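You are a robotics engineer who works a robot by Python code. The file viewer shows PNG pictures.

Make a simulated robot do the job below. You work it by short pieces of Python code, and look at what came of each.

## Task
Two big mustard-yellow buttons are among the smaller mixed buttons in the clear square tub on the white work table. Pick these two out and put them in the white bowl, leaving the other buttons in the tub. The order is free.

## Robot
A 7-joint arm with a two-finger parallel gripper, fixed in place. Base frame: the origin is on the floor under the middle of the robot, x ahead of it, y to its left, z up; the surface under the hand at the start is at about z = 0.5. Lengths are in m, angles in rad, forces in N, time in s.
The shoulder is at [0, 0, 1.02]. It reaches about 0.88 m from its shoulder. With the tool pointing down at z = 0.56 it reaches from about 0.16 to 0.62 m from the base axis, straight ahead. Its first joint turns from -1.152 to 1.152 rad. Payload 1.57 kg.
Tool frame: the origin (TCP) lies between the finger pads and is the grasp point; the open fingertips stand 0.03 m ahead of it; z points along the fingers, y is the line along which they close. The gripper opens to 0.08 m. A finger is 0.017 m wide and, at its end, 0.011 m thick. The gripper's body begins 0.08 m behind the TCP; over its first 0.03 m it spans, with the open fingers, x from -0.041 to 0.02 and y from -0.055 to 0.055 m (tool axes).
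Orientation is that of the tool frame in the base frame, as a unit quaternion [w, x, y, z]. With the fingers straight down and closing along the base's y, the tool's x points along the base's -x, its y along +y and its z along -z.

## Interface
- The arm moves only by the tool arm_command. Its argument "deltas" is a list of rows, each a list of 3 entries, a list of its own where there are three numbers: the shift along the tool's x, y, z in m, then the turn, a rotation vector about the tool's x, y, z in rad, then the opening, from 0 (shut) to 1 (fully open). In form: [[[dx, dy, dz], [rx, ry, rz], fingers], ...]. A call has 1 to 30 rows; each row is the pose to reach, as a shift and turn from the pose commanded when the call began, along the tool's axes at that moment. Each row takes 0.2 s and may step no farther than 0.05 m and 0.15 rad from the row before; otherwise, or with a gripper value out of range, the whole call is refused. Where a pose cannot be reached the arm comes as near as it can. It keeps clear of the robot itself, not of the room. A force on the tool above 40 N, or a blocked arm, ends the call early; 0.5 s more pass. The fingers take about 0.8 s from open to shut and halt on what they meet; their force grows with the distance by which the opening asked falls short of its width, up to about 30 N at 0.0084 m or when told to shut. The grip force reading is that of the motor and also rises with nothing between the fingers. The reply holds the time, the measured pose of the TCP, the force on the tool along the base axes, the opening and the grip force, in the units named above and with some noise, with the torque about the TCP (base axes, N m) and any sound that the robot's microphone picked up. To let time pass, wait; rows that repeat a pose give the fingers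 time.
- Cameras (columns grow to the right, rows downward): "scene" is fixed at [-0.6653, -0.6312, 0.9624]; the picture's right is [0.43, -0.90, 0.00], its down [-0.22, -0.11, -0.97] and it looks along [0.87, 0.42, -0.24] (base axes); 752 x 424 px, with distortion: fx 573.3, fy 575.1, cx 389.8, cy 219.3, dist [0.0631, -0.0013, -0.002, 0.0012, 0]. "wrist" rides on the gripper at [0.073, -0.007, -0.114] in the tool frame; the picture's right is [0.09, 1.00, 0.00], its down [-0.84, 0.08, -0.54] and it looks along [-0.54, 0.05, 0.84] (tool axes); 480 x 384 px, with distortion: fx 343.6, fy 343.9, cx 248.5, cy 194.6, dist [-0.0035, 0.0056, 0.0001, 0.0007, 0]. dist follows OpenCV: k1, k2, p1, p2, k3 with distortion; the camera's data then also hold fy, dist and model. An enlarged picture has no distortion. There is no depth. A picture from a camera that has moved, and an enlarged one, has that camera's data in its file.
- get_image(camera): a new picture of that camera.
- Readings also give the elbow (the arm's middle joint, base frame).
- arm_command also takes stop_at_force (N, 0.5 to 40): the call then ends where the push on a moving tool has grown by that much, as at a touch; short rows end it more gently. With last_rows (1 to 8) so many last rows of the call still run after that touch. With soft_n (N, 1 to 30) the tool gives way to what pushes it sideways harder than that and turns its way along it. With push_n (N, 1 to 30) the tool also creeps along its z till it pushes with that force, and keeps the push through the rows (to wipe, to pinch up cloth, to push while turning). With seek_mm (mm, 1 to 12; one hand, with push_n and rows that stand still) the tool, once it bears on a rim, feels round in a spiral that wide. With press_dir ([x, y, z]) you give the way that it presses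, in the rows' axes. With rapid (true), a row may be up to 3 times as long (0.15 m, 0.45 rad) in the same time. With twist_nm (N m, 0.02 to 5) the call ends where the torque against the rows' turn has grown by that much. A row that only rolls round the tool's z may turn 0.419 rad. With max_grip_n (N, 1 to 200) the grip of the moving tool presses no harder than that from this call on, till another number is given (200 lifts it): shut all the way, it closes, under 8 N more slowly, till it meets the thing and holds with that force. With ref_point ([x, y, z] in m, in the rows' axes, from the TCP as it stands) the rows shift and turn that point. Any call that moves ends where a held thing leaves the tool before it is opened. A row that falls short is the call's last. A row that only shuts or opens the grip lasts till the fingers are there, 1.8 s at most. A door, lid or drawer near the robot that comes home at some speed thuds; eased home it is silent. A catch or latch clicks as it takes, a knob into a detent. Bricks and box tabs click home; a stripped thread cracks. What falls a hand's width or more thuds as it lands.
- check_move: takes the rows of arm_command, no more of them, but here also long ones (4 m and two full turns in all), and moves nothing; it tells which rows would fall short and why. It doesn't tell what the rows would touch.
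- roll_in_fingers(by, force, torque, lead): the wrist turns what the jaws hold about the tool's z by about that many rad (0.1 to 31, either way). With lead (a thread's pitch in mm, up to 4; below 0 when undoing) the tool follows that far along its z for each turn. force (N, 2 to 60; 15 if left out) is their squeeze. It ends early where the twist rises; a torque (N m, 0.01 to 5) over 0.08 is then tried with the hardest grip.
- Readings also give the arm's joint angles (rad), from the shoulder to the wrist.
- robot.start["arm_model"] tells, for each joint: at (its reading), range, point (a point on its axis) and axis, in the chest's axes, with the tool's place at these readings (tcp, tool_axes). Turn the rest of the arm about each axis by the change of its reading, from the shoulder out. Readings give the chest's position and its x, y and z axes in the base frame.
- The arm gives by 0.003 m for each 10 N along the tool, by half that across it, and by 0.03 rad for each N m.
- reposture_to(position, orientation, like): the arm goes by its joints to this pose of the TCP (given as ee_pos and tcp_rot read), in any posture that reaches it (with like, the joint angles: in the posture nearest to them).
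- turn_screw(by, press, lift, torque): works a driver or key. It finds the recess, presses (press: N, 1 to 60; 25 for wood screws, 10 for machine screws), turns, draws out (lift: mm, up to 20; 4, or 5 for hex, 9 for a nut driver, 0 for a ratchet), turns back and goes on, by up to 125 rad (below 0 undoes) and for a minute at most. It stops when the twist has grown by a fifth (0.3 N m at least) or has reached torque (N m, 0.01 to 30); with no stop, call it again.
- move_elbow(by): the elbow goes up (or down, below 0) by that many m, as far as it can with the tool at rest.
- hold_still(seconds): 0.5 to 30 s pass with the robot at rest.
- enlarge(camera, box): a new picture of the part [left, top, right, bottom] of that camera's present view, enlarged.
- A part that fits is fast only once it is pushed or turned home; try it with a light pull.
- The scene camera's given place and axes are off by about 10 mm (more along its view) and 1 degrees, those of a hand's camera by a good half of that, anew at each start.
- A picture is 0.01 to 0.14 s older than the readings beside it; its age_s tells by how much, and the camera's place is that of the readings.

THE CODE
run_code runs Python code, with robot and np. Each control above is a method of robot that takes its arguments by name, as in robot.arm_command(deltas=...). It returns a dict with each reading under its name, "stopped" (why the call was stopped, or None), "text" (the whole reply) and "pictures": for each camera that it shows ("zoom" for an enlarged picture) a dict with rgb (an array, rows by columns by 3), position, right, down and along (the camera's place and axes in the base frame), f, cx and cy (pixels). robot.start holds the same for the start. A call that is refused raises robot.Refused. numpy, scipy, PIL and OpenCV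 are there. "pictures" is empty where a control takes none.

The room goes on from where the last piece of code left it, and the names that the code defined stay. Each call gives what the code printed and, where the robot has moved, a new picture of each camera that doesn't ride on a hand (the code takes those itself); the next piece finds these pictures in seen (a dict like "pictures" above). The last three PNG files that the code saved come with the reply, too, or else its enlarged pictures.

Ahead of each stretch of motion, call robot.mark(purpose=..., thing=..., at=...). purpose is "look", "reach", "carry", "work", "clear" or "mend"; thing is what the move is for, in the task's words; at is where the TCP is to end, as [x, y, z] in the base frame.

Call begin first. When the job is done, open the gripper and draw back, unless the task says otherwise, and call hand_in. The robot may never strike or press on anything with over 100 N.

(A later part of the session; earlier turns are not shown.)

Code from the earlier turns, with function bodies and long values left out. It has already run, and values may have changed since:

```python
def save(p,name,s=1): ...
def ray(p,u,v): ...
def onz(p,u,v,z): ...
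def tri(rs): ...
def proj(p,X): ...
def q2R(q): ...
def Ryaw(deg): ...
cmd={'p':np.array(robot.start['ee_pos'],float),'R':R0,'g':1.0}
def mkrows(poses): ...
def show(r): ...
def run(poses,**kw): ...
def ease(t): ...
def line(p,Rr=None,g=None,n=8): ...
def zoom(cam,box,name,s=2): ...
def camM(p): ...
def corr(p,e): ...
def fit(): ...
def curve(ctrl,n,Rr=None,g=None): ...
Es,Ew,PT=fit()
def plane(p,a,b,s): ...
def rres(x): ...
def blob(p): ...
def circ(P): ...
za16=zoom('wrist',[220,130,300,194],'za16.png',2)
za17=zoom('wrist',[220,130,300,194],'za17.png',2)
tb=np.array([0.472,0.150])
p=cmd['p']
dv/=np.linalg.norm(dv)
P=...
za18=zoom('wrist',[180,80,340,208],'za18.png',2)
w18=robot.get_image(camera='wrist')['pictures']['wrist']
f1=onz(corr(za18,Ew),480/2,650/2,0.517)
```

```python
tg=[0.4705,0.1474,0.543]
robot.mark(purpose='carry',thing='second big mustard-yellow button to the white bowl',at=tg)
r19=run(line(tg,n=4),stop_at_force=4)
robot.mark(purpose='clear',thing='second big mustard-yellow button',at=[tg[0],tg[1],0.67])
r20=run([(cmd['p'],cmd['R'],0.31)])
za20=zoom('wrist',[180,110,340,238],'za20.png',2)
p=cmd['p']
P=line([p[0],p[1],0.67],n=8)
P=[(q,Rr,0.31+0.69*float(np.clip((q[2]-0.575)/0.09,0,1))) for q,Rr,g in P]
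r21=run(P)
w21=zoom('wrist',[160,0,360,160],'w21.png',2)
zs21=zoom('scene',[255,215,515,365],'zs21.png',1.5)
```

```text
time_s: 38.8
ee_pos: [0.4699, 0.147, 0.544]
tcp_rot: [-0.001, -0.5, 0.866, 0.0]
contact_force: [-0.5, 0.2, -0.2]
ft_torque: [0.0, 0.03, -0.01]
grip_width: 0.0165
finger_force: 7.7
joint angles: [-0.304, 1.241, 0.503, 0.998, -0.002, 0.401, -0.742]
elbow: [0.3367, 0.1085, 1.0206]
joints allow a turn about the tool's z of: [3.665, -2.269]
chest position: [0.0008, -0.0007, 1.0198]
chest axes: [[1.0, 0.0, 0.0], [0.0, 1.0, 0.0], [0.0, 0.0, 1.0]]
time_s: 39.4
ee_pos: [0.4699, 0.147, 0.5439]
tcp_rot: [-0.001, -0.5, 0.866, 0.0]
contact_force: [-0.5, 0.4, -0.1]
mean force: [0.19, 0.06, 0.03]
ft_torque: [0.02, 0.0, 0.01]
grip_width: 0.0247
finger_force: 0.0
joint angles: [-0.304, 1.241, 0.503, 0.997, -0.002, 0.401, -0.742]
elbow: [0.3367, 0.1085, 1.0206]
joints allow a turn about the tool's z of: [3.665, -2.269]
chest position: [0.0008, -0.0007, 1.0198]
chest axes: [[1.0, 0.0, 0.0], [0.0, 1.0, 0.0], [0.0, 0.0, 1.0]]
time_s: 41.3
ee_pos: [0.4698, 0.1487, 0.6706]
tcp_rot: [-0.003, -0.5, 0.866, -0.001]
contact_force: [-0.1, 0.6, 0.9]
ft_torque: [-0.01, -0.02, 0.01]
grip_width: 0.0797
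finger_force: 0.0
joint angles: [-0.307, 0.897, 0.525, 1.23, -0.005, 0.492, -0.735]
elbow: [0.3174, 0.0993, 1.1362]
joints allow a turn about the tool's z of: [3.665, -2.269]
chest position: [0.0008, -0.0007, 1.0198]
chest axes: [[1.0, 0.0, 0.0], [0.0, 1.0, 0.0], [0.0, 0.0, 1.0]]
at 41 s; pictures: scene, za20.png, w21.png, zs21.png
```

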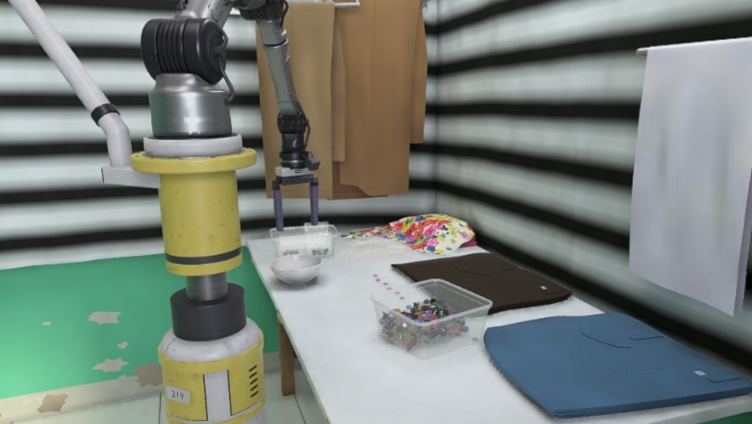

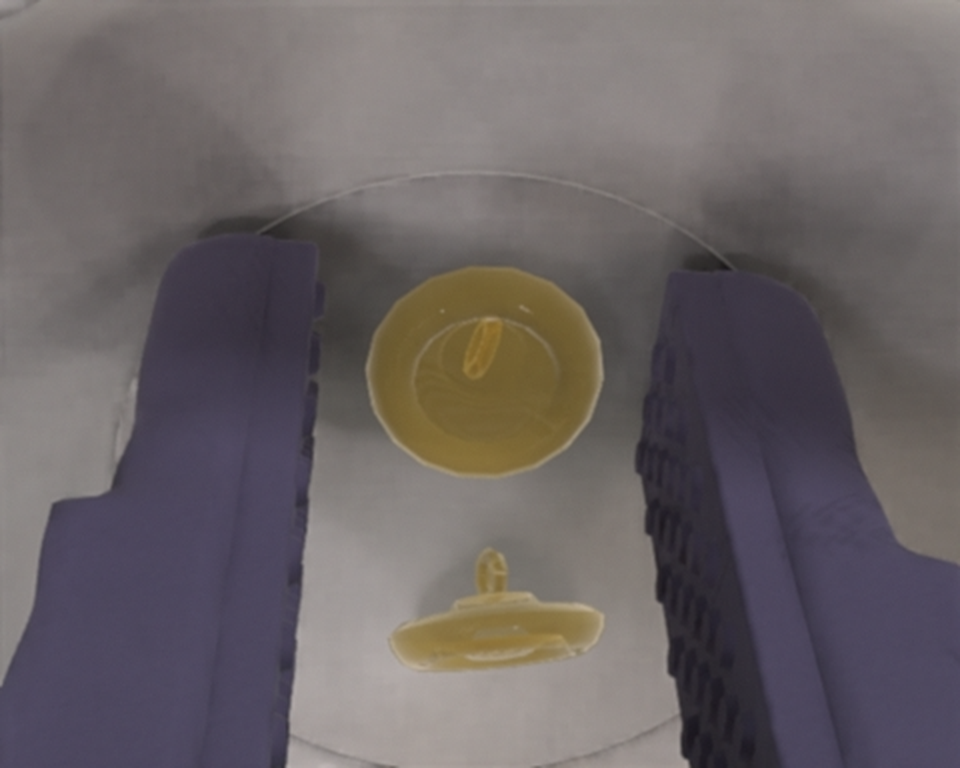

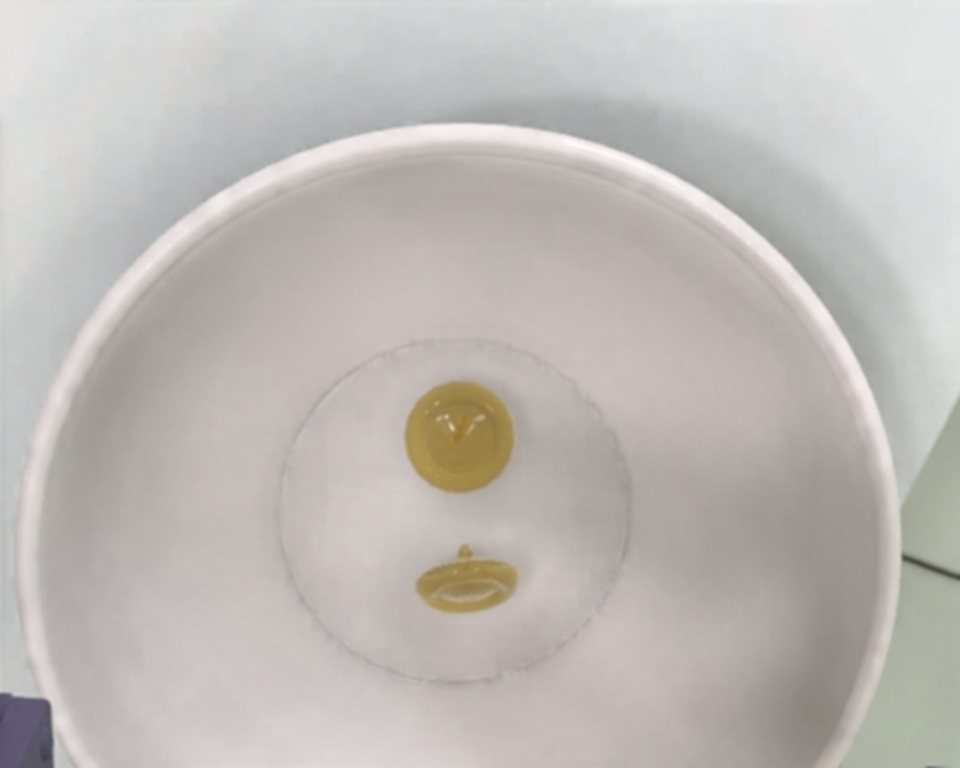

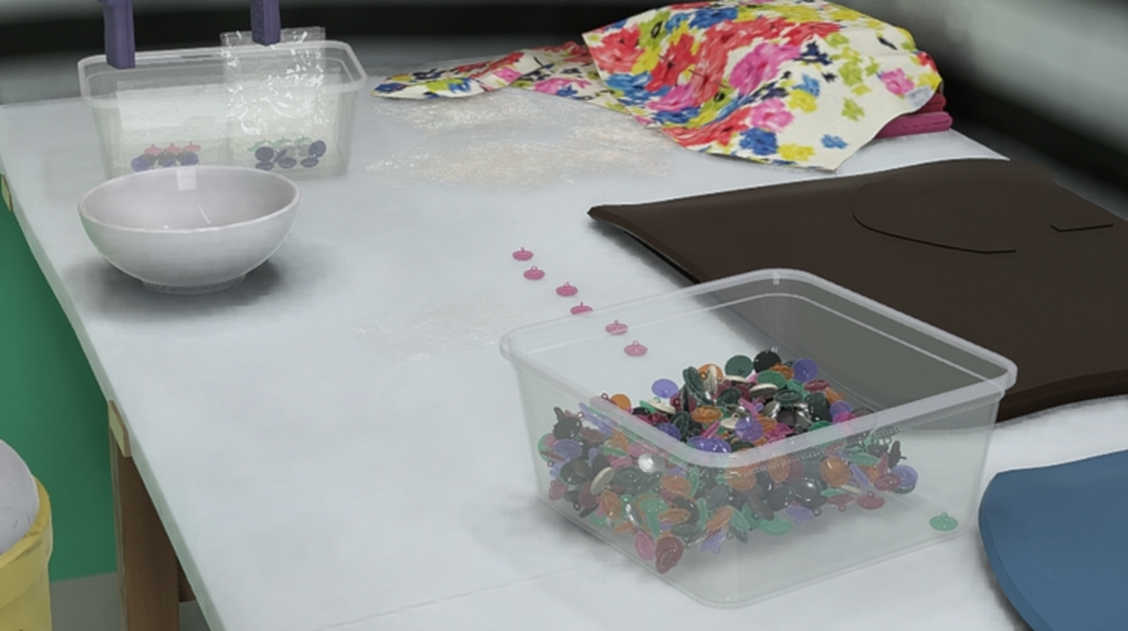

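Request:
hand_in()

```text
Handed in.
```

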